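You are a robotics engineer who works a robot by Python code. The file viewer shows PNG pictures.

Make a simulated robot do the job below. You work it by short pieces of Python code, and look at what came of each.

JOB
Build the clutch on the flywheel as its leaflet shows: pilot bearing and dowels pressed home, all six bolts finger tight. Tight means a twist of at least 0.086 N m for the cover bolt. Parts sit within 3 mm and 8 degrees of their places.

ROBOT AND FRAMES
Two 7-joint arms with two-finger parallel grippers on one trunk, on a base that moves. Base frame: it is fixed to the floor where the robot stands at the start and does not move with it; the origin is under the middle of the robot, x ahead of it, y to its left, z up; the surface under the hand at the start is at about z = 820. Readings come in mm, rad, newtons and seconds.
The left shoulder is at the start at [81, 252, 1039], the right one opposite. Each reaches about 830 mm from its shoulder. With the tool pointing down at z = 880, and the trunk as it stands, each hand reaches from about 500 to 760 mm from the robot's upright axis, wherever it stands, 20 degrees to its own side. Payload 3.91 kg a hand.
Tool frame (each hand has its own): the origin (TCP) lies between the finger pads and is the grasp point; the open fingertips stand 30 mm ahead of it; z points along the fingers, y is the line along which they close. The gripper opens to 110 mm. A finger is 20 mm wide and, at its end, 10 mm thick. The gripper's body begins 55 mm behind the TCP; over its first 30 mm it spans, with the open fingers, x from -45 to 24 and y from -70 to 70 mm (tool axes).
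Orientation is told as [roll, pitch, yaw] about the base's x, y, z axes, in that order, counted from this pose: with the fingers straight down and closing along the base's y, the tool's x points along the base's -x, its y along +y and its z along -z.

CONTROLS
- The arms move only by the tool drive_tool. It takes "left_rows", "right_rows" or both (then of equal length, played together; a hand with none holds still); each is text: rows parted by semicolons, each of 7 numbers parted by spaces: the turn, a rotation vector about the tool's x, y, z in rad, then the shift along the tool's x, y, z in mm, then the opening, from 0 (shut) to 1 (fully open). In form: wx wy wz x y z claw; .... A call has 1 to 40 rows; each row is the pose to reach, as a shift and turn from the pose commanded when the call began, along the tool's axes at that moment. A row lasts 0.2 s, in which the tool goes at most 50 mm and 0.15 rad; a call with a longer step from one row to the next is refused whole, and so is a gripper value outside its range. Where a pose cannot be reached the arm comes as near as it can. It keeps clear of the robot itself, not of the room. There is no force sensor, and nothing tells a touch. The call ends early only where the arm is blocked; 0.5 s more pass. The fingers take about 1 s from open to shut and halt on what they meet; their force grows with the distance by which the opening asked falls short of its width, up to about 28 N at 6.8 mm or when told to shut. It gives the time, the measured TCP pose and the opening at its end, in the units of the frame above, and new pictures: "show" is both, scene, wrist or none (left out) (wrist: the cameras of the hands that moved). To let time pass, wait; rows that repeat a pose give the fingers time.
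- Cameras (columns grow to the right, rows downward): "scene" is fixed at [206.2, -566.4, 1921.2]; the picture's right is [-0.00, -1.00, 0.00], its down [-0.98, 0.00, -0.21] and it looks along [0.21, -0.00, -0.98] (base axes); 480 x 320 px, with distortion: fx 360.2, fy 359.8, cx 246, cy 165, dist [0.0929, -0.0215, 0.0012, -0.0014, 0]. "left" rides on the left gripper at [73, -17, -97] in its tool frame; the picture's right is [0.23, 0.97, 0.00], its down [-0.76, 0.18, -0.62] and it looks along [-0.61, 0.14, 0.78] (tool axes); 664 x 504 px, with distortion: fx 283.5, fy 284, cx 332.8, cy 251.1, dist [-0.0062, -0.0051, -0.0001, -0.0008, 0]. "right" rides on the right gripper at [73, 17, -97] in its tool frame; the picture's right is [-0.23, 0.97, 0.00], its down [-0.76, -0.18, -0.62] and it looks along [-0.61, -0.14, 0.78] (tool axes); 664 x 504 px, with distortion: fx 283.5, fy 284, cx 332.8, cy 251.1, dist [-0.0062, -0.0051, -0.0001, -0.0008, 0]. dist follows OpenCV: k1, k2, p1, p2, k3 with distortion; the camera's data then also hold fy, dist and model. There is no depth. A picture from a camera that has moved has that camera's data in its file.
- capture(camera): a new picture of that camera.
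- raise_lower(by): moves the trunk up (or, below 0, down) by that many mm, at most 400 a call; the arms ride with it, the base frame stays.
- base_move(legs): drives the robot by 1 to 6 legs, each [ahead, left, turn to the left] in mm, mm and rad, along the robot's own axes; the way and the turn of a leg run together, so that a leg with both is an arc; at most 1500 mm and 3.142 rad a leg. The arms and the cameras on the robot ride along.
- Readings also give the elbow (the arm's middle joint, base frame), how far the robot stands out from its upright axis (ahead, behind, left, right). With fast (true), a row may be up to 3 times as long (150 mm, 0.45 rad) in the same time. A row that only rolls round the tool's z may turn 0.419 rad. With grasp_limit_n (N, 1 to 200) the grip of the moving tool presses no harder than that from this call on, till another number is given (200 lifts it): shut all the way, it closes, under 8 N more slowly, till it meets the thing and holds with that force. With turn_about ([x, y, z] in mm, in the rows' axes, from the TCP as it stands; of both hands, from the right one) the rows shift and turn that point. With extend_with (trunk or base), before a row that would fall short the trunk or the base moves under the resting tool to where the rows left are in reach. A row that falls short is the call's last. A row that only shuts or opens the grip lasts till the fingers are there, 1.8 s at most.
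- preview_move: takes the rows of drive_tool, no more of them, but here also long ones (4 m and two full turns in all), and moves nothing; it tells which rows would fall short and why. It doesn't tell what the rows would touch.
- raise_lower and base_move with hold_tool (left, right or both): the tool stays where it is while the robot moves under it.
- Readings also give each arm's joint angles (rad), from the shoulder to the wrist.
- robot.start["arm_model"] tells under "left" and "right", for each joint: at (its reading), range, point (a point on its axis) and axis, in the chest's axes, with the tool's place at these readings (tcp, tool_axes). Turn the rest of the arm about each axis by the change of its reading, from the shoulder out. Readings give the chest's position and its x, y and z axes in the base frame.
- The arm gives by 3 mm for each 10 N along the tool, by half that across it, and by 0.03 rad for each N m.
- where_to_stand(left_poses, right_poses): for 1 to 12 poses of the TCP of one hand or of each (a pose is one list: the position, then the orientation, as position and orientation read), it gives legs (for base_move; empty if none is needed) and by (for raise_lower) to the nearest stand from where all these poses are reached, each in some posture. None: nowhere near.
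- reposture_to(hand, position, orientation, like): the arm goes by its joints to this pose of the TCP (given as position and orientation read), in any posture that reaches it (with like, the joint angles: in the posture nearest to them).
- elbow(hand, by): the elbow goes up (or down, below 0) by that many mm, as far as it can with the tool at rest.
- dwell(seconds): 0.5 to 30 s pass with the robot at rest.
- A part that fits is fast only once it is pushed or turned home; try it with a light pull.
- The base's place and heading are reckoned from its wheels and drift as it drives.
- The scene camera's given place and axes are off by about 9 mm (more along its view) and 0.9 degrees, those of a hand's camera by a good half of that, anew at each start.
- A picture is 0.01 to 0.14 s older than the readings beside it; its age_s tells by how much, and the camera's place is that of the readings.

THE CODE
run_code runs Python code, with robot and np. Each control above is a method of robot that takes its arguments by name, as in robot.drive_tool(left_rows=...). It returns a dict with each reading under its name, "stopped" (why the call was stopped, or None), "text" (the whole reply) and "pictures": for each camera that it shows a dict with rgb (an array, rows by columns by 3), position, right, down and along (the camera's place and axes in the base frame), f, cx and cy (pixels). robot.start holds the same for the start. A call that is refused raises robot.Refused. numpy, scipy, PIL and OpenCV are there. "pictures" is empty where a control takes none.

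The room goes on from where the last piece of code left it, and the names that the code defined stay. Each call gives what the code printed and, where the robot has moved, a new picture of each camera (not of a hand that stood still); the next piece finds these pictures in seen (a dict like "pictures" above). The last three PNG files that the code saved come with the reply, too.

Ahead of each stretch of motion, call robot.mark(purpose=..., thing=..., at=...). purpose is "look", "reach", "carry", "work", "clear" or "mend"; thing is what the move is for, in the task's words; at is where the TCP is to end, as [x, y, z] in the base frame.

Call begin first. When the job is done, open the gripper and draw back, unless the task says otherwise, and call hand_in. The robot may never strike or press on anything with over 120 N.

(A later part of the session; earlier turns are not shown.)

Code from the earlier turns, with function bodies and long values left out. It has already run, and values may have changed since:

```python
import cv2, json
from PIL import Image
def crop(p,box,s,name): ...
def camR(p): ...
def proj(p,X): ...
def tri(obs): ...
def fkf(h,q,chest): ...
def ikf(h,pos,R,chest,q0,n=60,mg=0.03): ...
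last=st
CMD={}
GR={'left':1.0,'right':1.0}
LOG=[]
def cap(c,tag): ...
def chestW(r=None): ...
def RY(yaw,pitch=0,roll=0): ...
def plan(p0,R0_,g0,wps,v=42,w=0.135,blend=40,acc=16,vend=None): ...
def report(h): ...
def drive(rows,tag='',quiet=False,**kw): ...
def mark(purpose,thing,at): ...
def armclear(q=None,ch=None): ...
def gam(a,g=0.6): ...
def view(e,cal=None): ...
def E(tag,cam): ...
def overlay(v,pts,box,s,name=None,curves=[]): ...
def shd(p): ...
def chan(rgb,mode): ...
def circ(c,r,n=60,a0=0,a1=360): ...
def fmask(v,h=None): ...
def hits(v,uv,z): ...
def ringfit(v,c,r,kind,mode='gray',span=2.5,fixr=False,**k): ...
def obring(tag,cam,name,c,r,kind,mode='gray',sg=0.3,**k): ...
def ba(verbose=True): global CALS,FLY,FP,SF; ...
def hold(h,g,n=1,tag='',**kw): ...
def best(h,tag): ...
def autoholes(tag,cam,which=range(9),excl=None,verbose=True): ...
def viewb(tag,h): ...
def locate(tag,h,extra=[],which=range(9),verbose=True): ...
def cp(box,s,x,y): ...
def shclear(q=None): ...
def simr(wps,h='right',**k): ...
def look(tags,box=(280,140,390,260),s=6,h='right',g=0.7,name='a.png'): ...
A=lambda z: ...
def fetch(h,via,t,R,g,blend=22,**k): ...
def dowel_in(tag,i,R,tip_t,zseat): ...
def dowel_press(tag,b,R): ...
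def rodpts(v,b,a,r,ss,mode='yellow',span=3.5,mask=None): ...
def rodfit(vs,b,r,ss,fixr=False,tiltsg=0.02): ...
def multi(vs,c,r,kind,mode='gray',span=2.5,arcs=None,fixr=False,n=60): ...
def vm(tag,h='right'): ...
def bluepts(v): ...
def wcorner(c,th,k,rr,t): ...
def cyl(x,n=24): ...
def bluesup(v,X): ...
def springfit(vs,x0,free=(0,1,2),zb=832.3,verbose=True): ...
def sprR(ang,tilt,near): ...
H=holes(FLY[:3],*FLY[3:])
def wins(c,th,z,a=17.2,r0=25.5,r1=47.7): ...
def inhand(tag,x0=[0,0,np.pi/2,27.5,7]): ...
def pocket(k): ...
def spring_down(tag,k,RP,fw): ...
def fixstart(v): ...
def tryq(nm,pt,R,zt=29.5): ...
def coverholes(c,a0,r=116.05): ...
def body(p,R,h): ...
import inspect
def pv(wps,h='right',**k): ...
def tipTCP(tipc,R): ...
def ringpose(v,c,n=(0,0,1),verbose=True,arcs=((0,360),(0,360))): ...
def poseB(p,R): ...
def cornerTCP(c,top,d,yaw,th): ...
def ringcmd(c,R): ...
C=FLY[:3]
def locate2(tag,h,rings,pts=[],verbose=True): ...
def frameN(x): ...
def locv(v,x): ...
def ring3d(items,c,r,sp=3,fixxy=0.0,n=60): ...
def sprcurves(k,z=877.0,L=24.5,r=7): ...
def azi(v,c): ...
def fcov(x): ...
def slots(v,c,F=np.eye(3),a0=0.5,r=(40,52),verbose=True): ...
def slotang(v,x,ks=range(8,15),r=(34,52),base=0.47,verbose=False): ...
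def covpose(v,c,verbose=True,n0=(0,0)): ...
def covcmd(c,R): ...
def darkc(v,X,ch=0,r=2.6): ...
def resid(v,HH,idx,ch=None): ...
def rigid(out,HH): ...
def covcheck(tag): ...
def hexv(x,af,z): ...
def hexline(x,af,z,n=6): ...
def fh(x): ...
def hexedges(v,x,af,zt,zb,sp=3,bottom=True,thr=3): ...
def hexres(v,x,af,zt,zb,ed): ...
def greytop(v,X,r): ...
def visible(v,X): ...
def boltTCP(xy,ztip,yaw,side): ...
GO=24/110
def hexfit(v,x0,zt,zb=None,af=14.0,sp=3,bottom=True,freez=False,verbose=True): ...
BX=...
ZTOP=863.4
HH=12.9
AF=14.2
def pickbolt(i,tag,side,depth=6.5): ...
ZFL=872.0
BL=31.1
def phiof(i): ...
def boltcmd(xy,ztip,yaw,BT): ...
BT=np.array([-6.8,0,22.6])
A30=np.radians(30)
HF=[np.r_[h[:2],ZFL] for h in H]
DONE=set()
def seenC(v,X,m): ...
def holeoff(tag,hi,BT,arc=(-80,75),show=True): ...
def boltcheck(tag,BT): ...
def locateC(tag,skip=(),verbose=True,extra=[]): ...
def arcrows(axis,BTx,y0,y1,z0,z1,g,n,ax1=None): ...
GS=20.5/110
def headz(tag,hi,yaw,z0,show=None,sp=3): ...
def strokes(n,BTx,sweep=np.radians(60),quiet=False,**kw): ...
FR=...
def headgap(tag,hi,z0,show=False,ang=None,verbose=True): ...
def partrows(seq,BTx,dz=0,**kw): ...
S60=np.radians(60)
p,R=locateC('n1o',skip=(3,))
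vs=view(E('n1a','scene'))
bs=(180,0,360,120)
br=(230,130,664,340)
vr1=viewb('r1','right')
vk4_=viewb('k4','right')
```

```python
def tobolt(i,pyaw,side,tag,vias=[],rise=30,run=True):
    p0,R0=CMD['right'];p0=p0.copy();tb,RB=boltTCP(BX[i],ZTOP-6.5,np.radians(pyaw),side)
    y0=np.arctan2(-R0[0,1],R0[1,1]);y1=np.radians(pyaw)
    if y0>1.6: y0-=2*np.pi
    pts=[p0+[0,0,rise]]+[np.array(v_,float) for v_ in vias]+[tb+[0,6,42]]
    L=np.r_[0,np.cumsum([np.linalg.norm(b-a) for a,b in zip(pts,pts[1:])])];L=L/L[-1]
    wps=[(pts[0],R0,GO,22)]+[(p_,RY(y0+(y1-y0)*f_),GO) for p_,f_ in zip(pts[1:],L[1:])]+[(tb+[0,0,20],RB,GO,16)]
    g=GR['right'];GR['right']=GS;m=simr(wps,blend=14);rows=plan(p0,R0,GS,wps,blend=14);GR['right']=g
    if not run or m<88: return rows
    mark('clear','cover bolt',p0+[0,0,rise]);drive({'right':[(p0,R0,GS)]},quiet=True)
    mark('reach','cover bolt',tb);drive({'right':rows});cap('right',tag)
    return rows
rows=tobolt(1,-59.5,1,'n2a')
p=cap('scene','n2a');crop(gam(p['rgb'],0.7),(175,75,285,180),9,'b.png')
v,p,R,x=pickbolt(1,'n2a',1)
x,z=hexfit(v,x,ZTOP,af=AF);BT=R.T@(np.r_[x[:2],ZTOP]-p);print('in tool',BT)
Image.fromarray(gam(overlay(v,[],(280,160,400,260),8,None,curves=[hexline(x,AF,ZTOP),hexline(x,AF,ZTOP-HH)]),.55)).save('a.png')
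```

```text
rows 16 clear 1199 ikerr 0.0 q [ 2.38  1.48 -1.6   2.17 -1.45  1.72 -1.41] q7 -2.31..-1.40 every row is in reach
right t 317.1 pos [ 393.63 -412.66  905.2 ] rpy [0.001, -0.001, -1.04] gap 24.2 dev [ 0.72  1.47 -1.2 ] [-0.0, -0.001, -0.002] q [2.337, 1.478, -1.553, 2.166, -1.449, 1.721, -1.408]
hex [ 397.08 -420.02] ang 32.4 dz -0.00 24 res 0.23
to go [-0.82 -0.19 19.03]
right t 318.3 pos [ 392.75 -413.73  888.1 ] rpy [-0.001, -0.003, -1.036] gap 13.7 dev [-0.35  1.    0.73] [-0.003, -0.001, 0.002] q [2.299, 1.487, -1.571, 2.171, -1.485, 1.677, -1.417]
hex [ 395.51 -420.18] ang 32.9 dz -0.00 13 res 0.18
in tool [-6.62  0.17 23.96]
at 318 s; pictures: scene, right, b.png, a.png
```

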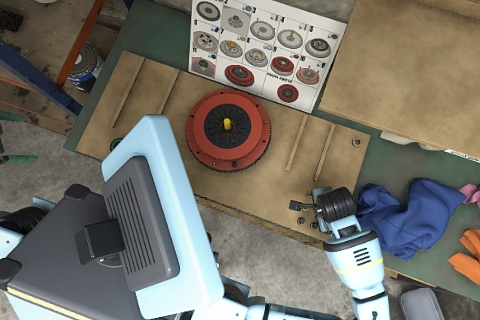

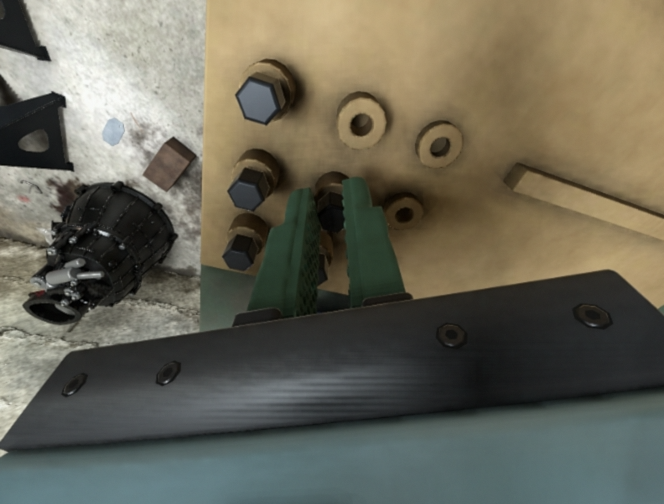

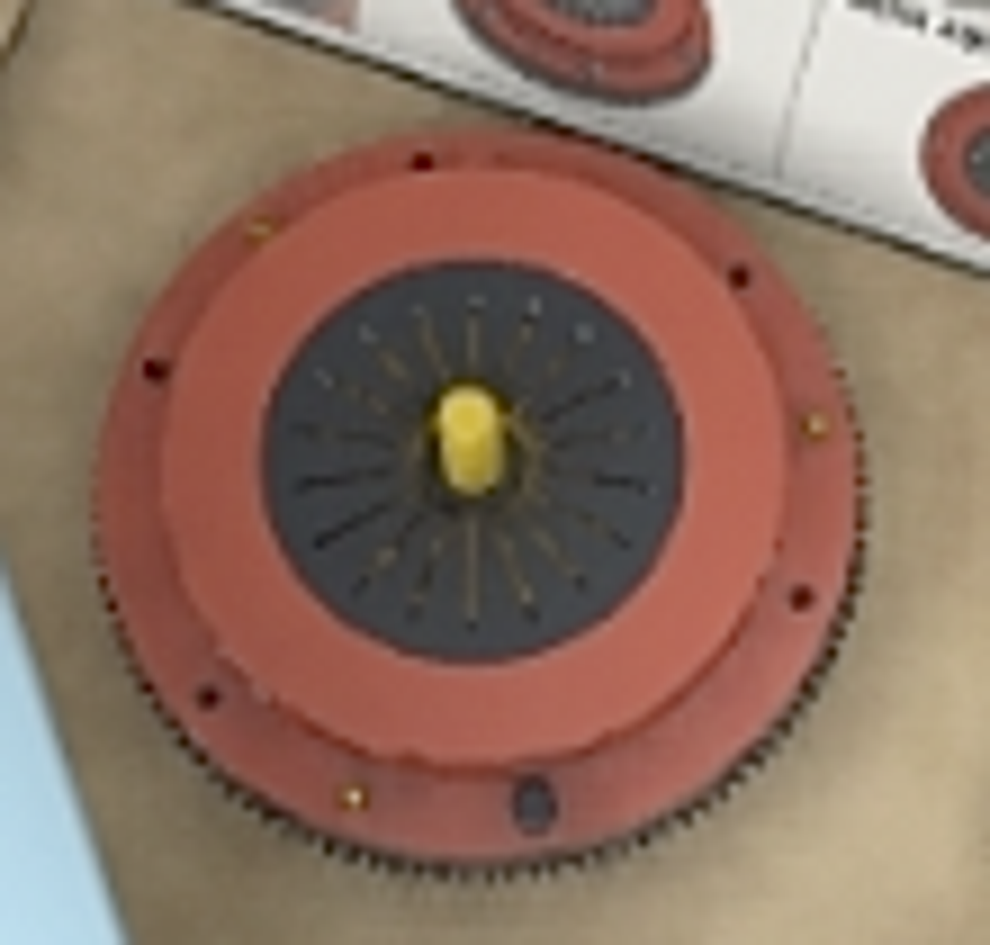

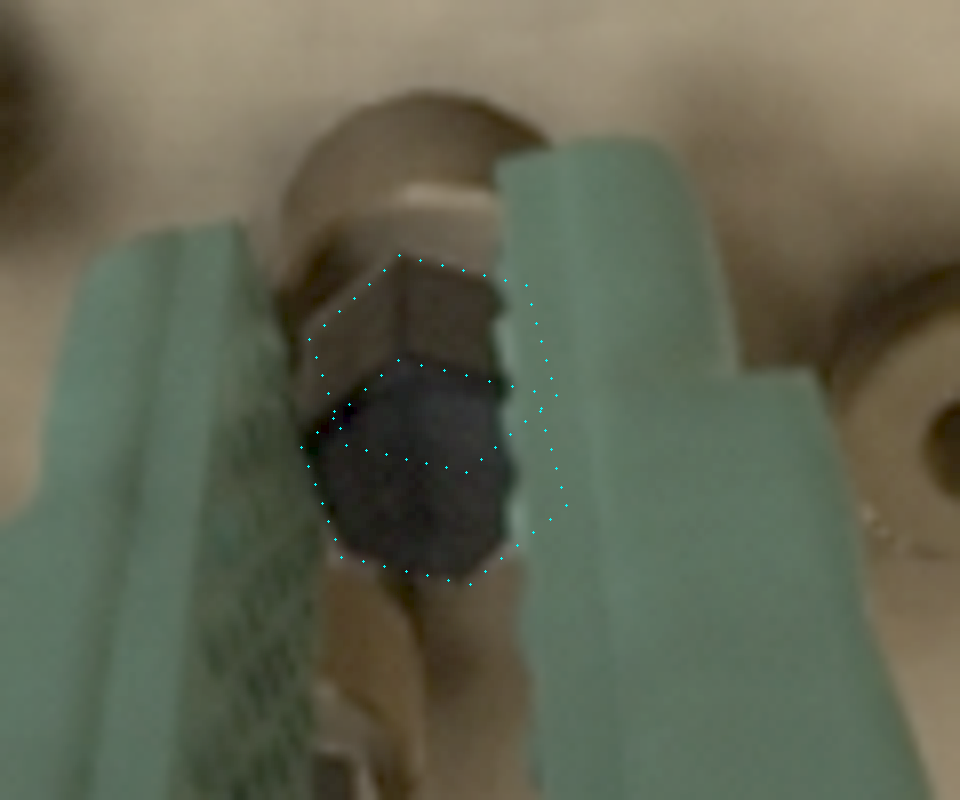

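```python
def carrywps(hi,side,vias,yawc):
    p0,R0=CMD['right'];p0=p0.copy();y0=np.arctan2(-R0[0,1],R0[1,1]);y1=yawc+A30
    t,Rh=boltcmd(H[hi],ZFL+5,y1,BT)
    pts=[p0+[0,0,24]]+[np.array([v_[0],v_[1],v_[2]+BL+BT[2]],float) for v_ in vias]
    L=np.r_[0,np.cumsum([np.linalg.norm((b-a)[:2]) for a,b in zip(pts,pts[1:])])];L=L/L[-1]
    wps=[(pts[0],R0,0,16)]
    for p_,f_ in zip(pts[1:],L[1:]): R=RY(y0+(y1-y0)*f_);wps.append((p_-BT[0]*R[:,0],R,0))
    return wps+[(t,Rh,0,14)],t
def tipclear(rows):
    """least gap of the bolt and fingers to drum, flange, tool"""
    o=[]
    P=[(CMD['right'][0],CMD['right'][1])]+[(p,R) for p,R,g in rows]
    for (pa,Ra),(pb,Rb) in zip(P,P[1:]):
        for f_ in(0.25,0.5,0.75,1):
            q=(pa+Ra@(BT+[0,0,BL]))*(1-f_)+(pb+Rb@(BT+[0,0,BL]))*f_;r_=np.hypot(*(q[:2]-C[:2]))
            o.append((max(r_-107,q[2]-899),max(r_-132,q[2]-872),max(r_-40,q[2]-942),min(max(np.hypot(*(q[:2]-H[j][:2]))-13,q[2]-885) for j in [0,1,2]+list(DONE))))
    return np.min(o,0).round(0)
hi=6;side=1;Y0=phiof(hi)-np.pi
for vias in([(405,-330,900),(480,-190,915),(570,-120,915),(H[6][0]+1,H[6][1],910)],[(410,-330,900),(470,-170,915),(505,-40,915),(H[6][0]+1,H[6][1],910)]):
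    wps,t=carrywps(hi,side,vias,Y0);simr(wps,blend=14);print(tipclear(plan(*CMD['right'],0,wps,blend=14)))
```

```text
rows 17 clear 1187 ikerr 0.1 q [ 2.34 -0.02 -1.62  0.81 -1.4   1.65 -0.23] q7 -1.41..-0.23 every row is in reach
[ 6.  5.  9. 47.]
rows 18 clear 1188 ikerr 0.1 q [ 2.35 -0.02 -1.64  0.81 -1.39  1.65 -0.23] q7 -1.41..-0.03 every row is in reach
[ 6.  5. -1. 30.]
at 318 s; pictures: scene
```

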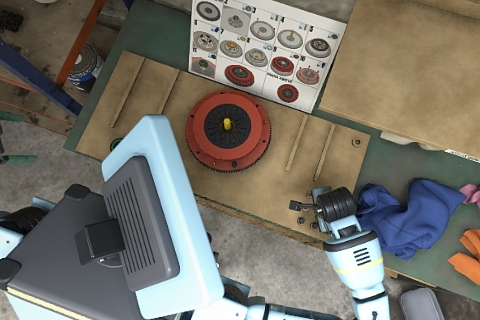

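```python
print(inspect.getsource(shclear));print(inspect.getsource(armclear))
import builtins
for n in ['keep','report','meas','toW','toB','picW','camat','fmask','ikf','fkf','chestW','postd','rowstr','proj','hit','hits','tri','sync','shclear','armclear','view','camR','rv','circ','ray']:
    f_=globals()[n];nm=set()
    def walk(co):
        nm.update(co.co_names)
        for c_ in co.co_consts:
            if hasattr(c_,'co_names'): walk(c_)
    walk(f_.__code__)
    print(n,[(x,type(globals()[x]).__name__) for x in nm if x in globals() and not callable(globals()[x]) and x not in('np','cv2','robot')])
```

```text
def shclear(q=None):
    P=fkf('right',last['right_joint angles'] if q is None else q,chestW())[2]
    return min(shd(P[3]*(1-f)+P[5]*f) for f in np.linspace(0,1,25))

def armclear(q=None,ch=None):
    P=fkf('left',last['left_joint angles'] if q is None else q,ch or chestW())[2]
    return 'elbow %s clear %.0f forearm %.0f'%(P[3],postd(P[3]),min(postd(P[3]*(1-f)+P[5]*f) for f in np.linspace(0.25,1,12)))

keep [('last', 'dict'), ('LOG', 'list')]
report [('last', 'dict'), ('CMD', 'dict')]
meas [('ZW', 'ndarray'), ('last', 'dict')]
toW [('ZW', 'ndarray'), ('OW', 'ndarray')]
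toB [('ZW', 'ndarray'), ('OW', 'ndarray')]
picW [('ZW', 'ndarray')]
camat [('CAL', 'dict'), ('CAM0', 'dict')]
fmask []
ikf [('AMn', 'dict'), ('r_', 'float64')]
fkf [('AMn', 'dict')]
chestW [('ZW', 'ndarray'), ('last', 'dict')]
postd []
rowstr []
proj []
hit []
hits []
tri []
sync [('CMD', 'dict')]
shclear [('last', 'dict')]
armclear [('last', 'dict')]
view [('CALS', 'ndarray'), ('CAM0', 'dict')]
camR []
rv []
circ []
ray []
at 318 s; pictures: none, as the robot has not moved
```

```python
SHELF=np.array([[562,-1400,1137],[1100,-298,1182.]])
def shd(P): return float(np.linalg.norm(np.maximum(0,np.maximum(SHELF[0]-P,P-SHELF[1]))))
for tg in('r1','r3','k4','k5','n1c','n1j'):
    q=E(tg,'right')['r']['right_joint angles'];P=fkf('right',q,chestW(E(tg,'right')['r']))[2];print(tg,'%.0f'%shclear(q),'elbow',P[3].round(0),'wrist',P[5].round(0))
for vias in([(405,-330,900),(480,-190,915),(570,-120,915),(H[6][0]+1,H[6][1],910)],[(405,-330,900),(470,-190,915),(566,-122,915),(H[6][0]+1,H[6][1],910)]):
    wps,t=carrywps(hi,side,vias,Y0);simr(wps,blend=14);print(tipclear(plan(*CMD['right'],0,wps,blend=14)))
```

```text
r1 129 elbow [ 386. -349. 1142.] wrist [ 536.  -81. 1171.]
r3 128 elbow [ 394. -352. 1110.] wrist [ 538.  -80. 1099.]
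k4 149 elbow [ 349. -453. 1076.] wrist [ 453. -167. 1129.]
k5 157 elbow [ 349. -456. 1059.] wrist [ 452. -167. 1097.]
n1c 165 elbow [ 354. -442. 1086.] wrist [ 434. -146. 1121.]
n1j 172 elbow [ 356. -439. 1087.] wrist [ 430. -140. 1099.]
rows 17 clear 102 ikerr 0.1 q [ 2.34 -0.02 -1.62  0.81 -1.4   1.65 -0.23] q7 -1.41..-0.23 every row is in reach
[ 6.  5.  9. 47.]
rows 17 clear 103 ikerr 0.1 q [ 2.34 -0.02 -1.63  0.81 -1.4   1.65 -0.23] q7 -1.41..-0.23 every row is in reach
[ 6.  5.  7. 47.]
at 318 s; pictures: scene
```

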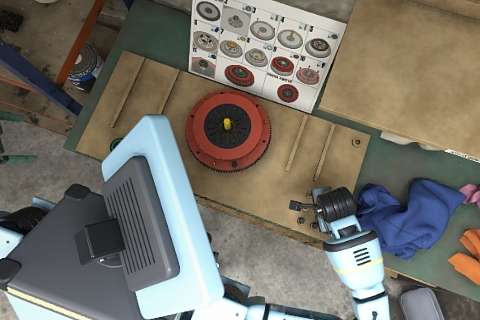

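```python
def carrybolt(hi,side,vias,yawc,tag,minclear=88):
    wps,t=carrywps(hi,side,vias,yawc);m=simr(wps,blend=14);rows=plan(*CMD['right'],0,wps,blend=14);tc_=tipclear(rows);print('tip clear',tc_)
    if m<minclear or tc_.min()<3: print('NOT RUN');return None
    mark('carry','cover bolt',t-[0,0,20]);drive({'right':rows});cap('right',tag)
    return aim(tag,hi)
def aim(tag,hi):
    p,R=locateC(tag,skip=(hi,));v=viewb(tag,'right');tip=p+R@(BT+[0,0,BL]);az=np.degrees(np.arctan2(R[1,0],R[0,0]))
    try: c2,r,n2,res2=ringfit(v,HF[hi],4.5,'up','gray',span=2.5,fixr=True,n=20,arc=(az-80,az+50))
    except Exception: c2,n2,res2=HF[hi],0,9
    print('tip-hole by pose',tip-HF[hi],'by its edge',tip-c2,n2,'%.2f'%res2)
    a=gam(overlay(v,[],(305,165,365,245),10,None,curves=[circ(HF[hi],4.5,24),circ(tip,3,20)]),.45);b=gam(overlay(v,[],(305,165,365,245),10,None),.45)
    Image.fromarray(np.hstack([a,b])).save('a.png')
    return tip-HF[hi],tip-c2
d=carrybolt(6,1,[(405,-330,900),(480,-190,915),(570,-120,915),(H[6][0]+1,H[6][1],910)],Y0,'n2c')
```

```text
rows 17 clear 102 ikerr 0.1 q [ 2.34 -0.02 -1.62  0.81 -1.4   1.65 -0.23] q7 -1.41..-0.23 every row is in reach
tip clear [ 6.  5.  9. 47.]
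right t 322.1 pos [639.53 -14.63 932.3 ] rpy [-0.006, 0.001, -2.079] gap 13.7 dev [0.43 1.5  0.24] [0.004, 0.005, 0.005] q [2.346, -0.026, -1.641, 0.791, -1.384, 1.648, -0.246]
locateC n2c [5, 7] 23 24 -cmd [ 0.1   0.09 -0.4 ] dx [ 0.13 -1.1  -0.28] hole res [-0.03  0.1   0.09 -0.08]
tip-hole by pose [-0.09  0.2   4.6 ] by its edge [-0.24  0.46  4.6 ] 20 0.02
at 322 s; pictures: scene, right, a.png
```

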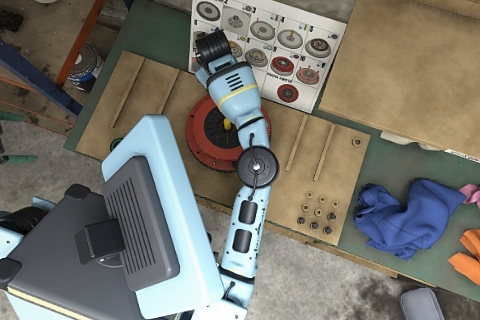

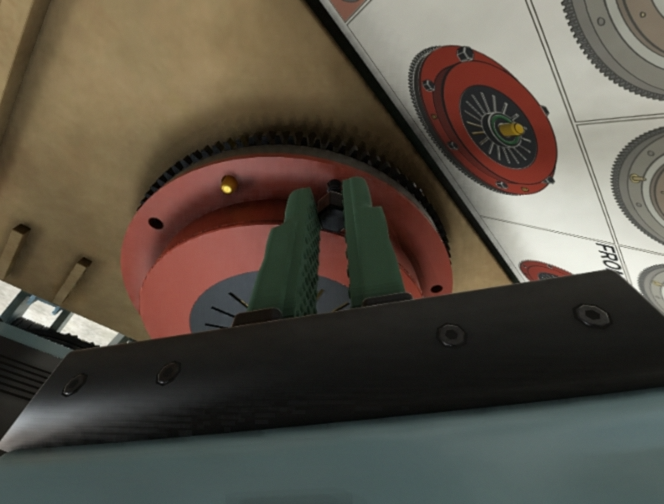

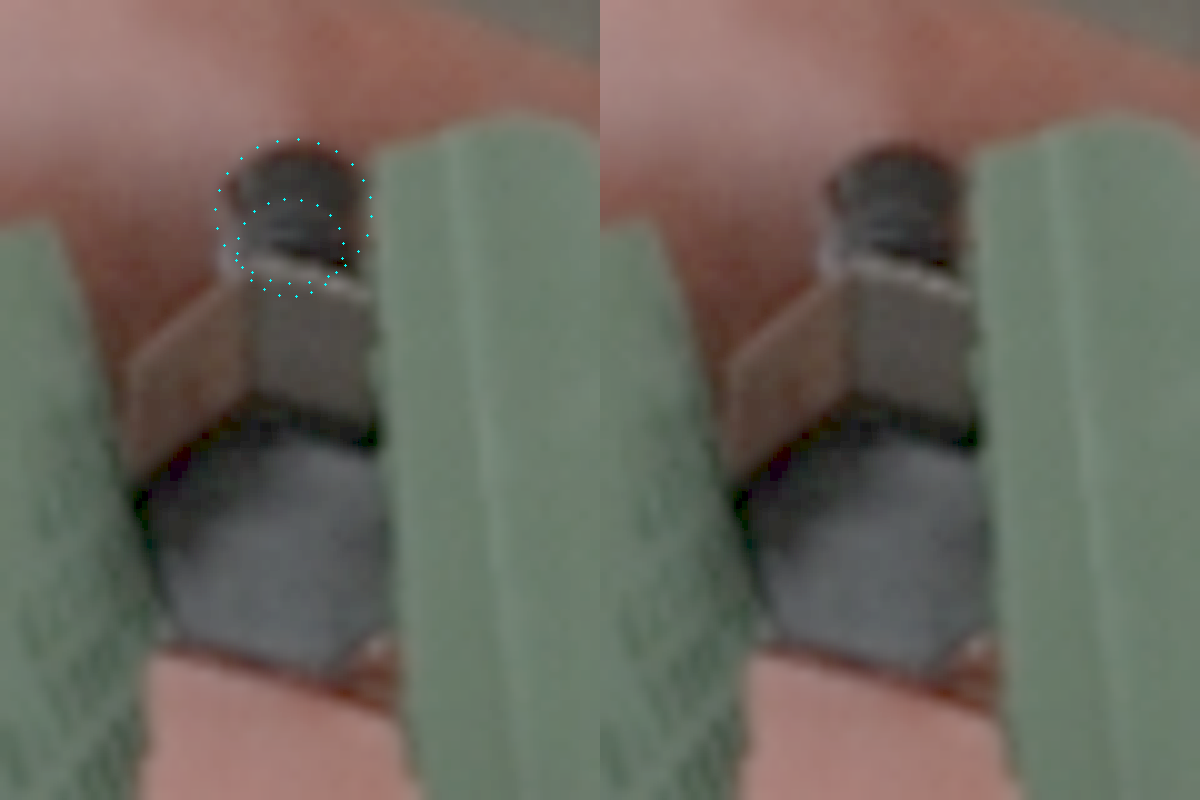

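```python
def insert(hi,d,tag):
    """d: tip-hole now. Down through the cover, check, on to the thread, first stroke"""
    p0,Rl=CMD['right'];b=p0+np.r_[-0.8*d[:2],0];D=d[2]+8.5
    drive({'right':[(b+[0,0,-D*f_],Rl,0) for f_ in(0.08,0.22,0.42,0.65,0.86,1)]})
    cap('right',tag);p,R=locateC(tag,skip=(hi,));e=p+R@(BT+[0,0,BL])-HF[hi];print('tip-hole',e)
    if e[2]>-7.0: print('CAUGHT?');look([tag],(300,160,370,250),9,g=.5);return False
    return firstturn(hi,e,tag)
def firstturn(hi,e,tag):
    p0,Rl=CMD['right'];p0=p0.copy();y1=np.arctan2(-Rl[0,1],Rl[1,1]);zc=ZFL+HH+4.7-2.6+BT[2]
    ax=(p0+BT[0]*Rl[:,0])[:2];ax1=ax-0.5*e[:2]
    rows=[(np.r_[p0[:2]-0.5*e[:2]*f_,p0[2]+(zc-p0[2])*f_],Rl,0) for f_ in(0.3,0.65,0.9,1)]
    mark('work','cover bolt',np.r_[p0[:2],zc])
    rows+=arcrows(ax1,BT[0],y1,y1-S60,zc,zc,0,10)
    drive({'right':rows});cap('right',tag+'1');p,R=locateC(tag+'1',skip=(hi,));print('head gap by grip %.1f'%((p+R@BT)[2]-HH-ZFL))
    return headgap(tag+'1',hi,ZFL+HH+4.5,show=True)
res=insert(6,(d[0]+d[1])/2,'n2d')
```

```text
right t 323.6 pos [639.2  -16.89 917.4 ] rpy [-0.006, 0.001, -2.077] gap 13.7 dev [-0.03 -0.5  -1.56] [0.004, 0.005, 0.007] q [2.325, -0.016, -1.648, 0.81, -1.393, 1.627, -0.241]
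locateC n2d [7] 20 15 -cmd [-0.11 -0.57 -1.62] dx [ 0.15 -0.2   0.12] hole res [ 0.01 -0.06]
tip-hole [-0.22 -0.69 -9.72]
right t 326.8 pos [642.4  -22.31 912.5 ] rpy [-0.002, 0.002, -3.129] gap 13.7 dev [-0.31 -0.56  1.54] [0.002, -0.002, 0.002] q [2.335, -0.007, -1.709, 0.813, -1.349, 1.588, 0.799]
locateC n2d1 [5] 18 19 -cmd [ 0.12 -0.87  2.  ] dx [ 0.1  -0.31  0.59] hole res [-0.   -0.04]
head gap by grip 4.1
n2d1 gap 3.77 dy 0.40 hex vs pads -7.0 deg 10 res 0.08 in tool [-6.88 -0.27 24.27]
at 327 s; pictures: scene, right, a.png
```

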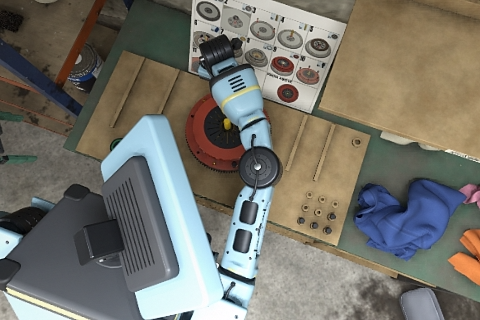

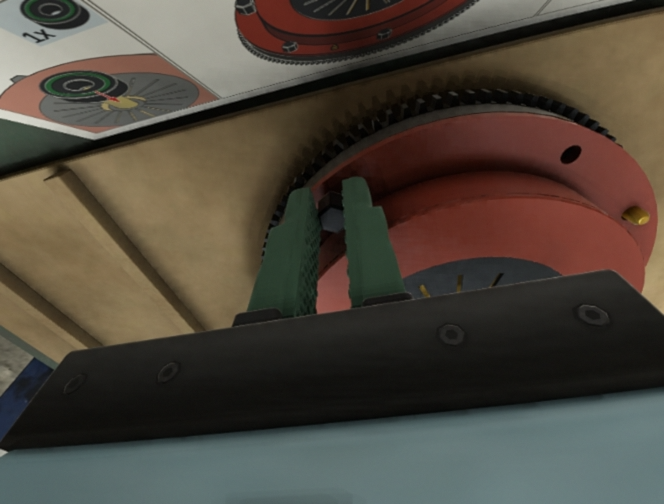

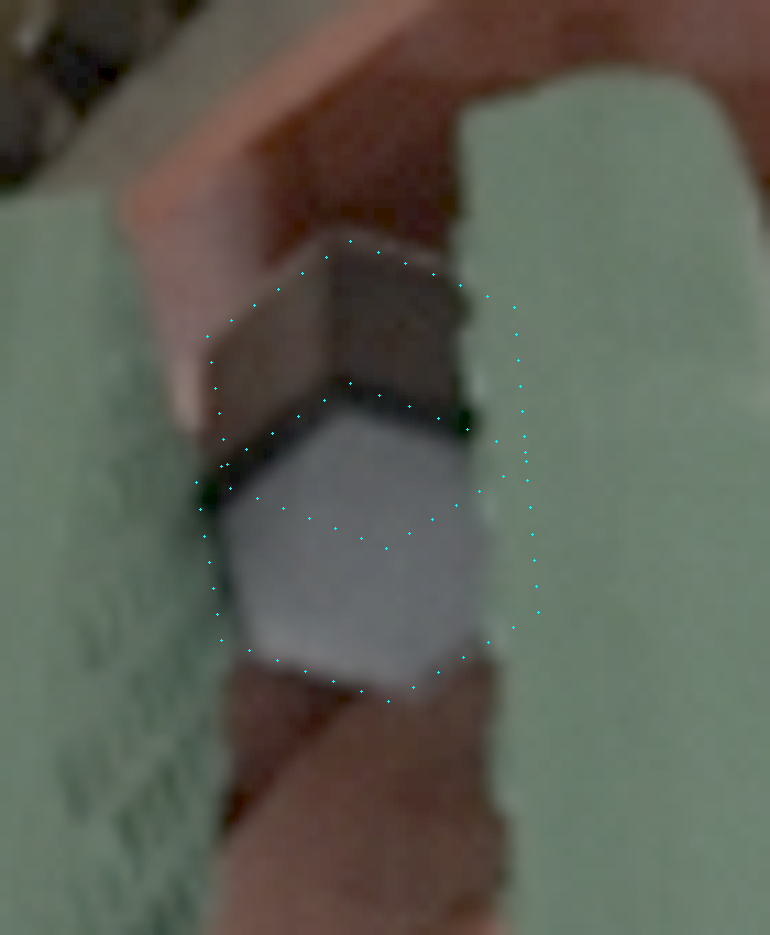

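```python
def rundown(hi,tag,zs=909.8,total=17):
    n=0;g0=last['right_finger_gap'];dz=zs-CMD['right'][0][2]
    while n<total:
        k=min(3,total-n);seq=[]
        for j in range(k):
            z0=dz if j else 0
            seq+=[(0,GS,z0)]+[(-S60*f_,GS,z0) for f_ in FR[:-1]]+[(-S60,GS,dz),(-S60,0,dz)]+[(-S60*(1-f_),0,dz) for f_ in FR]
        r=partrows(seq,BT[0]);n+=k;dz=0
        cap('right',tag);p,R=locateC(tag,skip=(hi,),verbose=False);print(n+1,'strokes: finger gap',r['right_finger_gap'],'p-cmd',p-CMD['right'][0],end=' ')
        try: headgap(tag,hi,ZFL+HH+max(0,4.4-0.245*n),show=True)
        except Exception as ex: print('no fit')
        if r['stopped'] or r['right_finger_gap']>g0+0.25 or r['right_finger_gap']<13: return False
    return True
def snug(hi,tag,a=27):
    seq=[(0,GS,0)]+[(-S60*f_,GS,0) for f_ in FR[:-1]]+[(-S60,GS,-0.6),(-S60,0,-0.6)]+[(-S60+np.radians(a*f_),0,-0.6) for f_ in(0.3,0.6,0.83,1)]
    r=partrows(seq,BT[0]);report('right');cap('right',tag);locateC(tag,skip=(hi,));look([tag],(300,170,370,255),10,g=.5,name='b.png');return r['right_finger_gap']
ok=rundown(6,'n2e')
if ok: print(snug(6,'n2f'))
```

```text
4 strokes: finger gap 13.7 p-cmd [-0.02 -0.72 -0.64] n2e gap 3.51 dy 0.24 hex vs pads -8.5 deg 10 res 0.08 in tool [-6.75 -0.28 20.73]
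7 strokes: finger gap 13.7 p-cmd [ 0.96 -0.74 -0.  ] n2e gap 1.83 dy 0.28 hex vs pads -2.7 deg 8 res 0.06 in tool [-7.78 -0.3  23.03]
10 strokes: finger gap 13.7 p-cmd [-0.38 -0.8  -0.41] n2e gap 3.58 dy -0.33 hex vs pads -19.0 deg 7 res 0.13 in tool [-6.27 -0.97 20.93]
13 strokes: finger gap 13.7 p-cmd [-0.23 -0.8  -0.48] n2e gap 1.75 dy 0.40 hex vs pads -6.4 deg 8 res 0.21 in tool [-6.43 -0.22 22.68]
16 strokes: finger gap 13.7 p-cmd [-0.12 -0.78 -0.69] n2e gap 0.78 dy 0.46 hex vs pads -4.3 deg 10 res 0.14 in tool [-6.52 -0.17 23.45]
18 strokes: finger gap 13.7 p-cmd [ 0.58 -0.79 -1.01] n2e gap 0.50 dy 0.41 hex vs pads -8.3 deg 8 res 0.10 in tool [-7.39 -0.19 23.36]
right t 385.2 pos [642.3  -18.61 909.2 ] rpy [0.0, 0.004, -2.548] gap 14.1 dev [ 0.69 -0.46  0.  ] [0.002, -0.003, 0.008] q [2.33, -0.009, -1.695, 0.824, -1.363, 1.588, 0.229]
locateC n2f [5, 7] 14 0 -cmd [-0.01 -1.21 -0.59] dx [ 0.37 -0.58 -0.08] hole res [ 0.03  0.02  0.03 -0.04]
14.1
at 385 s; pictures: scene, right, a.png, b.png
```

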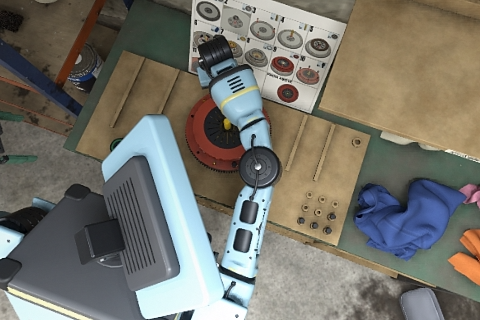

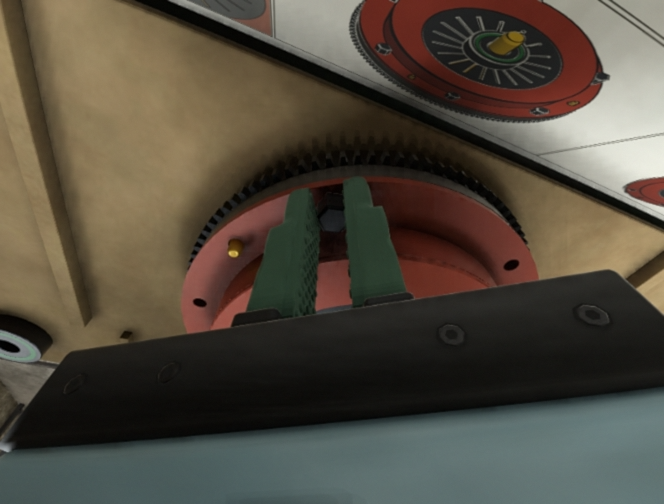

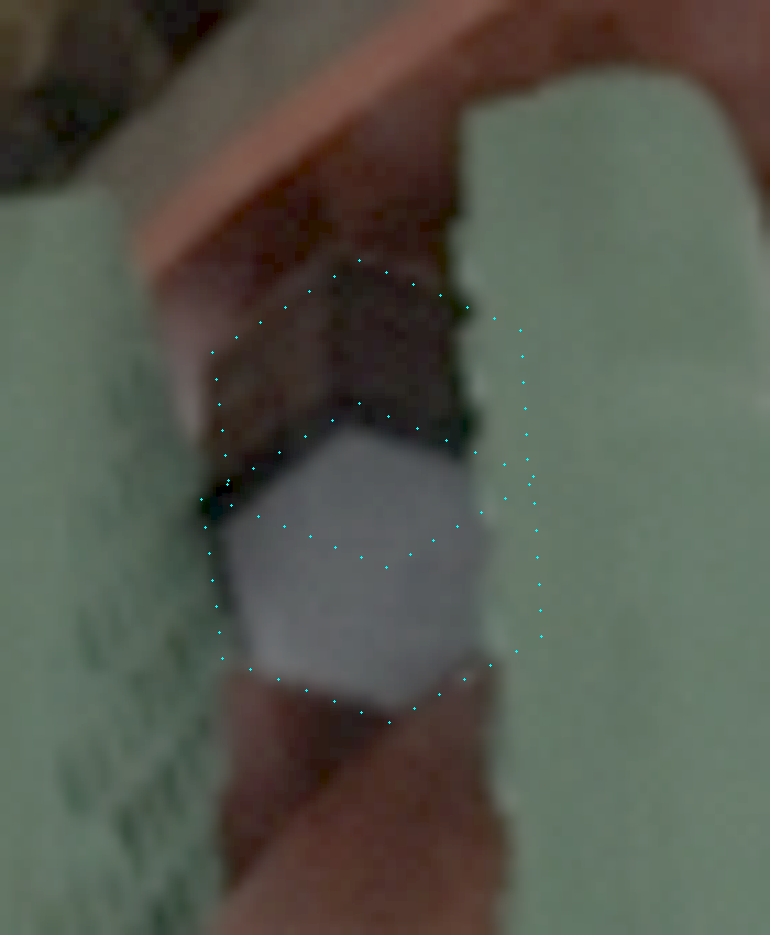

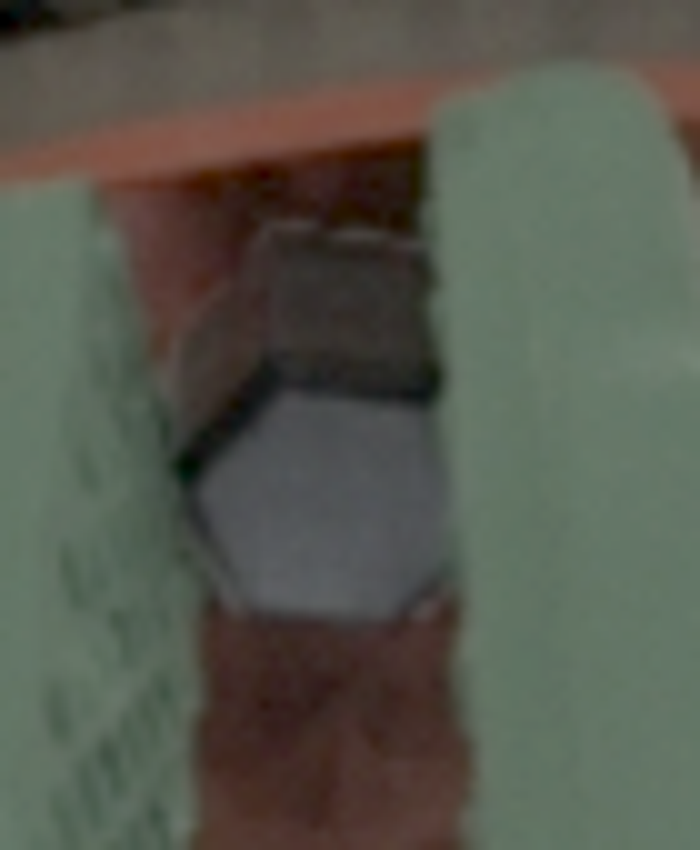

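```python
DONE.add(6)
ch=chestW()
def swivel(p,R,q0,steps=range(-8,9,2)):
    out=[]
    q,e=ikf('right',p,R,ch,q0)
    for s_ in steps:
        qq=q.copy()
        for k in range(abs(s_)):
            pp,Rt,P,A_=fkf('right',qq,ch);J=np.r_[np.cross(A_,pp-P).T,200*A_.T];n=np.linalg.svd(J)[2][-1];n*=np.sign(n[0]);qq,e=ikf('right',p,R,ch,qq+np.sign(s_)*0.08*n)
        P=fkf('right',qq,ch)[2];out.append((s_,round(shclear(qq)),P[3].round(0),qq.round(2),round(e,1)))
    return out
q0=np.array(E('n1j','right')['r']['right_joint angles'])
for hi_,side_,yc in((4,-1,-89.4),(5,-1,-29.4),(5,1,-209.4)):
  for zt in(879.5,902):
    p,R=boltTCP(H[hi_],zt,np.radians(yc),side_);q=q0.copy()
    for f_ in np.linspace(0,1,10): q,e=ikf('right',p,RY(np.radians(yc)*f_),ch,q)
    print(hi_,side_,zt)
    for o in swivel(p,R,q,(-6,-3,0,3,6)): print('   ',o)
print('seen so far, lowest:')
cl=sorted((shclear(e['r']['right_joint angles']),e['tag']) for e in LOG if e['cam']=='right' and abs(e['r']['chest position'][2]-1047)<5);print([(round(a),b) for a,b in cl[:8]])
```

```text
4 -1 879.5
    (-6, 92, array([ 357., -444., 1029.]), array([ 2.11,  0.69, -1.31,  1.72, -1.57,  1.8 , -0.55]), np.float64(0.0))
    (-3, 89, array([ 354., -448., 1057.]), array([ 2.23,  0.7 , -1.48,  1.72, -1.5 ,  1.7 , -0.56]), np.float64(0.0))
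    (0, 87, array([ 350., -448., 1085.]), array([ 2.35,  0.7 , -1.64,  1.72, -1.42,  1.6 , -0.57]), np.float64(0.0))
    (3, 86, array([ 345., -445., 1112.]), array([ 2.47,  0.69, -1.8 ,  1.72, -1.34,  1.5 , -0.59]), np.float64(0.0))
    (6, 85, array([ 341., -438., 1140.]), array([ 2.59,  0.66, -1.97,  1.72, -1.25,  1.41, -0.62]), np.float64(0.0))
4 -1 902
    (-6, 82, array([ 358., -442., 1042.]), array([ 2.16,  0.68, -1.31,  1.7 , -1.54,  1.83, -0.55]), np.float64(0.0))
    (-3, 81, array([ 354., -446., 1070.]), array([ 2.28,  0.7 , -1.47,  1.7 , -1.46,  1.73, -0.56]), np.float64(0.0))
    (0, 80, array([ 348., -447., 1097.]), array([ 2.4 ,  0.7 , -1.64,  1.7 , -1.38,  1.63, -0.58]), np.float64(0.0))
    (3, 80, array([ 343., -443., 1125.]), array([ 2.52,  0.68, -1.8 ,  1.7 , -1.3 ,  1.53, -0.6 ]), np.float64(0.0))
    (6, 81, array([ 337., -436., 1152.]), array([ 2.63,  0.65, -1.96,  1.7 , -1.21,  1.44, -0.63]), np.float64(0.0))
5 -1 879.5
    (-6, 102, array([ 407., -329., 1033.]), array([ 2.13,  0.31, -1.28,  1.1 , -1.73,  1.8 , -1.86]), np.float64(0.0))
    (-3, 93, array([ 406., -334., 1054.]), array([ 2.21,  0.32, -1.45,  1.1 , -1.59,  1.72, -1.85]), np.float64(0.0))
    (0, 87, array([ 403., -334., 1076.]), array([ 2.3 ,  0.33, -1.61,  1.1 , -1.46,  1.63, -1.85]), np.float64(0.0))
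    (3, 83, array([ 400., -332., 1098.]), array([ 2.38,  0.32, -1.77,  1.1 , -1.33,  1.55, -1.87]), np.float64(0.0))
    (6, 82, array([ 397., -326., 1119.]), array([ 2.46,  0.3 , -1.93,  1.1 , -1.2 ,  1.47, -1.89]), np.float64(0.0))
5 -1 902
    (-6, 91, array([ 408., -326., 1045.]), array([ 2.17,  0.3 , -1.27,  1.08, -1.71,  1.84, -1.86]), np.float64(0.0))
    (-3, 84, array([ 406., -330., 1066.]), array([ 2.25,  0.31, -1.44,  1.08, -1.57,  1.75, -1.86]), np.float64(0.0))
    (0, 80, array([ 402., -332., 1088.]), array([ 2.33,  0.32, -1.6 ,  1.08, -1.44,  1.67, -1.86]), np.float64(0.0))
    (3, 78, array([ 399., -329., 1109.]), array([ 2.41,  0.31, -1.76,  1.08, -1.31,  1.59, -1.88]), np.float64(0.0))
    (6, 79, array([ 394., -324., 1130.]), array([ 2.49,  0.29, -1.92,  1.08, -1.18,  1.51, -1.91]), np.float64(0.0))
5 1 879.5
    (-6, 96, array([ 406., -332., 1047.]), array([ 2.19,  0.32, -1.39,  1.1 , -1.63,  1.75,  1.29]), np.float64(0.0))
    (-3, 89, array([ 404., -334., 1069.]), array([ 2.27,  0.33, -1.56,  1.1 , -1.5 ,  1.66,  1.29]), np.float64(0.0))
    (0, 84, array([ 402., -333., 1091.]), array([ 2.35,  0.32, -1.72,  1.1 , -1.37,  1.58,  1.28]), np.float64(0.0))
    (3, 82, array([ 398., -328., 1113.]), array([ 2.43,  0.3 , -1.88,  1.1 , -1.24,  1.49,  1.26]), np.float64(0.0))
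    (6, 83, array([ 394., -320., 1133.]), array([ 2.51,  0.27, -2.04,  1.1 , -1.1 ,  1.42,  1.22]), np.float64(0.0))
5 1 902
    (-6, 86, array([ 406., -330., 1062.]), array([ 2.23,  0.31, -1.4 ,  1.08, -1.6 ,  1.77,  1.28]), np.float64(0.0))
    (-3, 81, array([ 403., -331., 1083.]), array([ 2.31,  0.32, -1.56,  1.08, -1.47,  1.69,  1.28]), np.float64(0.0))
    (0, 78, array([ 400., -330., 1105.]), array([ 2.39,  0.31, -1.73,  1.08, -1.34,  1.6 ,  1.27]), np.float64(0.0))
    (3, 79, array([ 395., -325., 1126.]), array([ 2.47,  0.29, -1.89,  1.08, -1.2 ,  1.52,  1.24]), np.float64(0.0))
    (6, 82, array([ 391., -317., 1145.]), array([ 2.55,  0.26, -2.04,  1.08, -1.07,  1.45,  1.21]), np.float64(0.0))
seen so far, lowest:
[(95, 's4b'), (95, 's4a'), (108, 'd2c'), (117, 's3c'), (117, 'd2c3'), (119, 'd2c2'), (119, 's3d'), (119, 's3e')]
at 385 s; pictures: none, as the robot has not moved
```

```python
cor=np.array([562,-298,1160.]);cand=[]
for e in LOG:
    if e['cam']=='scene': continue
    try: v=view(e)
    except Exception: continue
    Xc=(cor-v['position'])@camR(v)
    if Xc[2]<30 or np.hypot(*Xc[:2])/Xc[2]>1.4: continue
    uv=proj(v,cor)[0]
    if 0<uv[0]<664 and 0<uv[1]<504 and not fmask(v,e['cam'])[int(uv[1]),int(uv[0])]: cand.append((round(np.linalg.norm(Xc)),e['tag'],e['cam'],uv.round(0)))
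print(cand)
ln=lambda a,b,n=40:np.linspace(a,b,n)
cu=[ln([562,-298,z],[900,-298,z]) for z in(1137,1182)]+[ln([562,-298,z],[562,-700,z]) for z in(1137,1182)]+[ln([562,-298,1137],[562,-298,1182],8)]
vs=view(E('r1','scene'));q=E('r1','right')['r']['right_joint angles'];P=fkf('right',q,chestW(E('r1','right')['r']))[2];ax=(P[3]-P[5])/np.linalg.norm(P[3]-P[5]);n1=np.cross(ax,[0,0,1]);n1/=np.linalg.norm(n1)
arm=[ln(P[5]+s_*62*n1,P[3]+s_*62*n1) for s_ in(-1,0,1)]
Image.fromarray(gam(overlay(vs,[P[5]+ax*d_ for d_ in(0,50,100,150,200)],(190,40,400,220),6,None,curves=cu+arm),.8)).save('a.png')
ims=[cv2.resize(gam(overlay(view(E(t_,c_)),[],(0,0,664,504),1,None,curves=cu),.7),(664,504)) for _,t_,c_,_u in sorted(cand,key=lambda c:c[0])[:2]]
if ims: crop(np.hstack(ims),(0,0,664*len(ims),504),1.2,'b.png')
```

```text
[]
at 385 s; pictures: a.png
```

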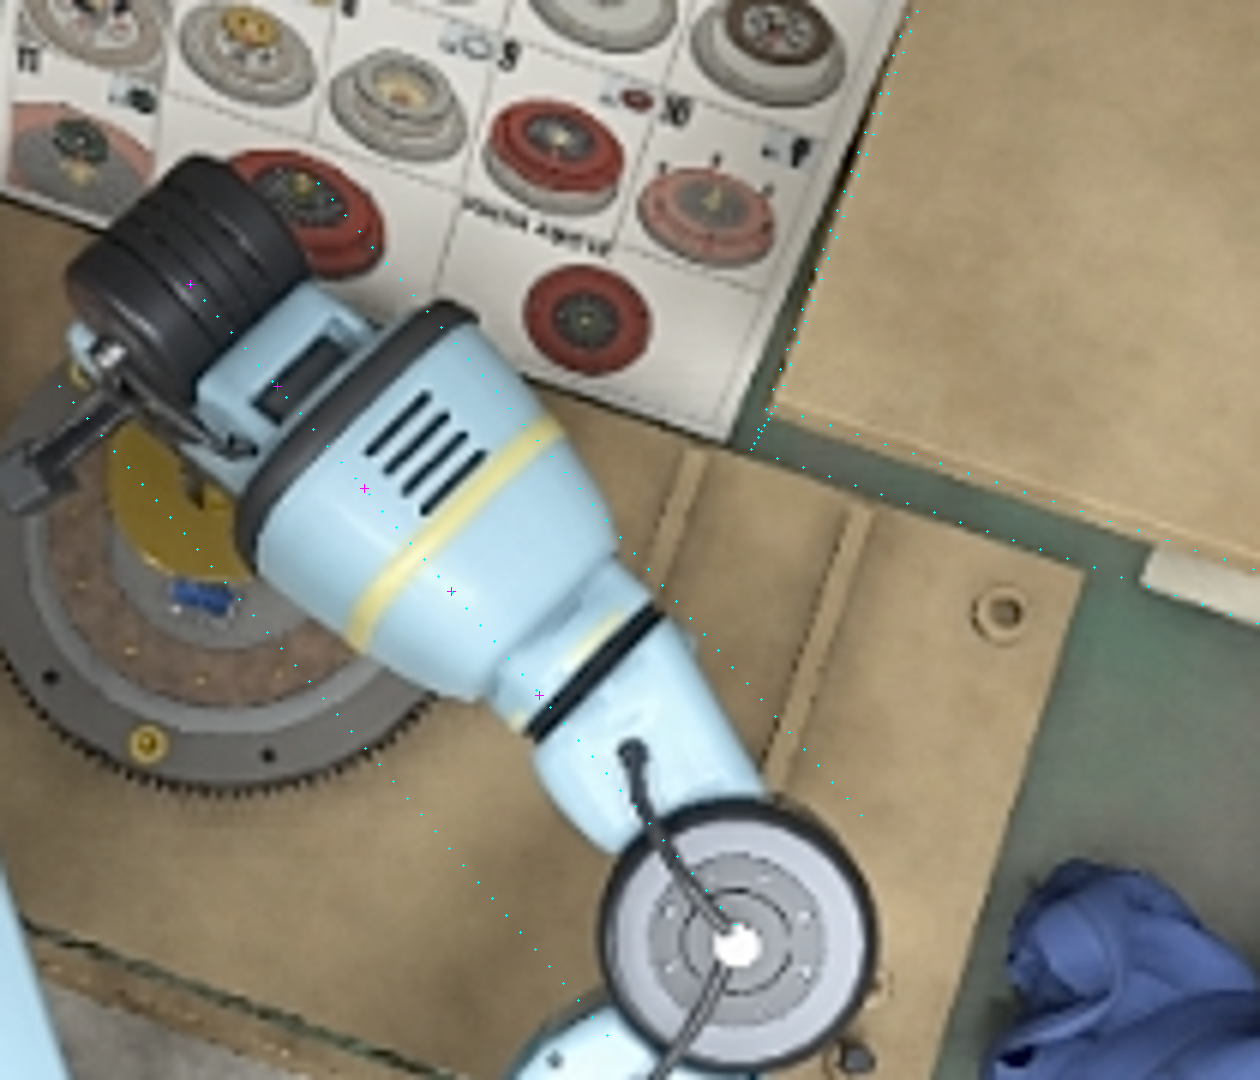

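```python
PROF=[(0,42),(40,45),(78,66),(100,66),(130,60),(175,48),(205,40),(250,38)]
def forearm(q,chs=None,n=24):
    pp,Rt,P,A_=fkf('right',q,chs or chestW());a=A_[4]*np.sign(A_[4]@(P[3]-P[5]));u=np.cross(a,[0,0,1]);u/=np.linalg.norm(u);w=np.cross(u,a);b=np.linspace(0,2*np.pi,n,endpoint=False)[:,None]
    return [P[5]+a*d_+r_*(np.cos(b)*u+np.sin(b)*w) for d_,r_ in PROF]
def conegap(q,zlow=1137):
    X=np.concatenate(forearm(q,n=48));lo=SHELF[0].copy();lo[2]=zlow
    return float(np.linalg.norm(np.maximum(0,np.maximum(lo-X,X-SHELF[1])),axis=1).min())
ims=[]
for tg in('r1','s4a'):
    e=E(tg,'scene');ims.append(gam(overlay(view(e),[],(190,60,360,220),4.4,None,curves=forearm(e['r']['right_joint angles'],chestW(e['r']),40)+cu),.8));print(tg,shclear(e['r']['right_joint angles']),conegap(e['r']['right_joint angles']))
Image.fromarray(np.hstack(ims)).save('a.png')
ims=[]
for hi_,side_,yc in((4,-1,-89.4),(5,1,-209.4)):
  for zt in(879.5,902):
    p,R=boltTCP(H[hi_],zt,np.radians(yc),side_);q=q0.copy()
    for f_ in np.linspace(0,1,10): q,e=ikf('right',p,RY(np.radians(yc)*f_),ch,q)
    print(hi_,zt,'axis %.0f'%shclear(q),'cone gap %.0f'%conegap(q),'if the board is 18 thick %.0f'%conegap(q,1164))
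  ims.append(gam(overlay(view(E('n2a','scene')),[],(220,60,390,220),4.4,None,curves=forearm(q,n=60)),.8))
Image.fromarray(np.hstack(ims)).save('b.png')
```

```text
r1 129.64010034833598 66.12123823167975
s4a 95.49069721706542 30.853546884813298
4 879.5 axis 87 cone gap 19 if the board is 18 thick 34
4 902 axis 80 cone gap 13 if the board is 18 thick 24
5 879.5 axis 84 cone gap 22 if the board is 18 thick 40
5 902 axis 78 cone gap 17 if the board is 18 thick 29
at 385 s; pictures: a.png, b.png
```

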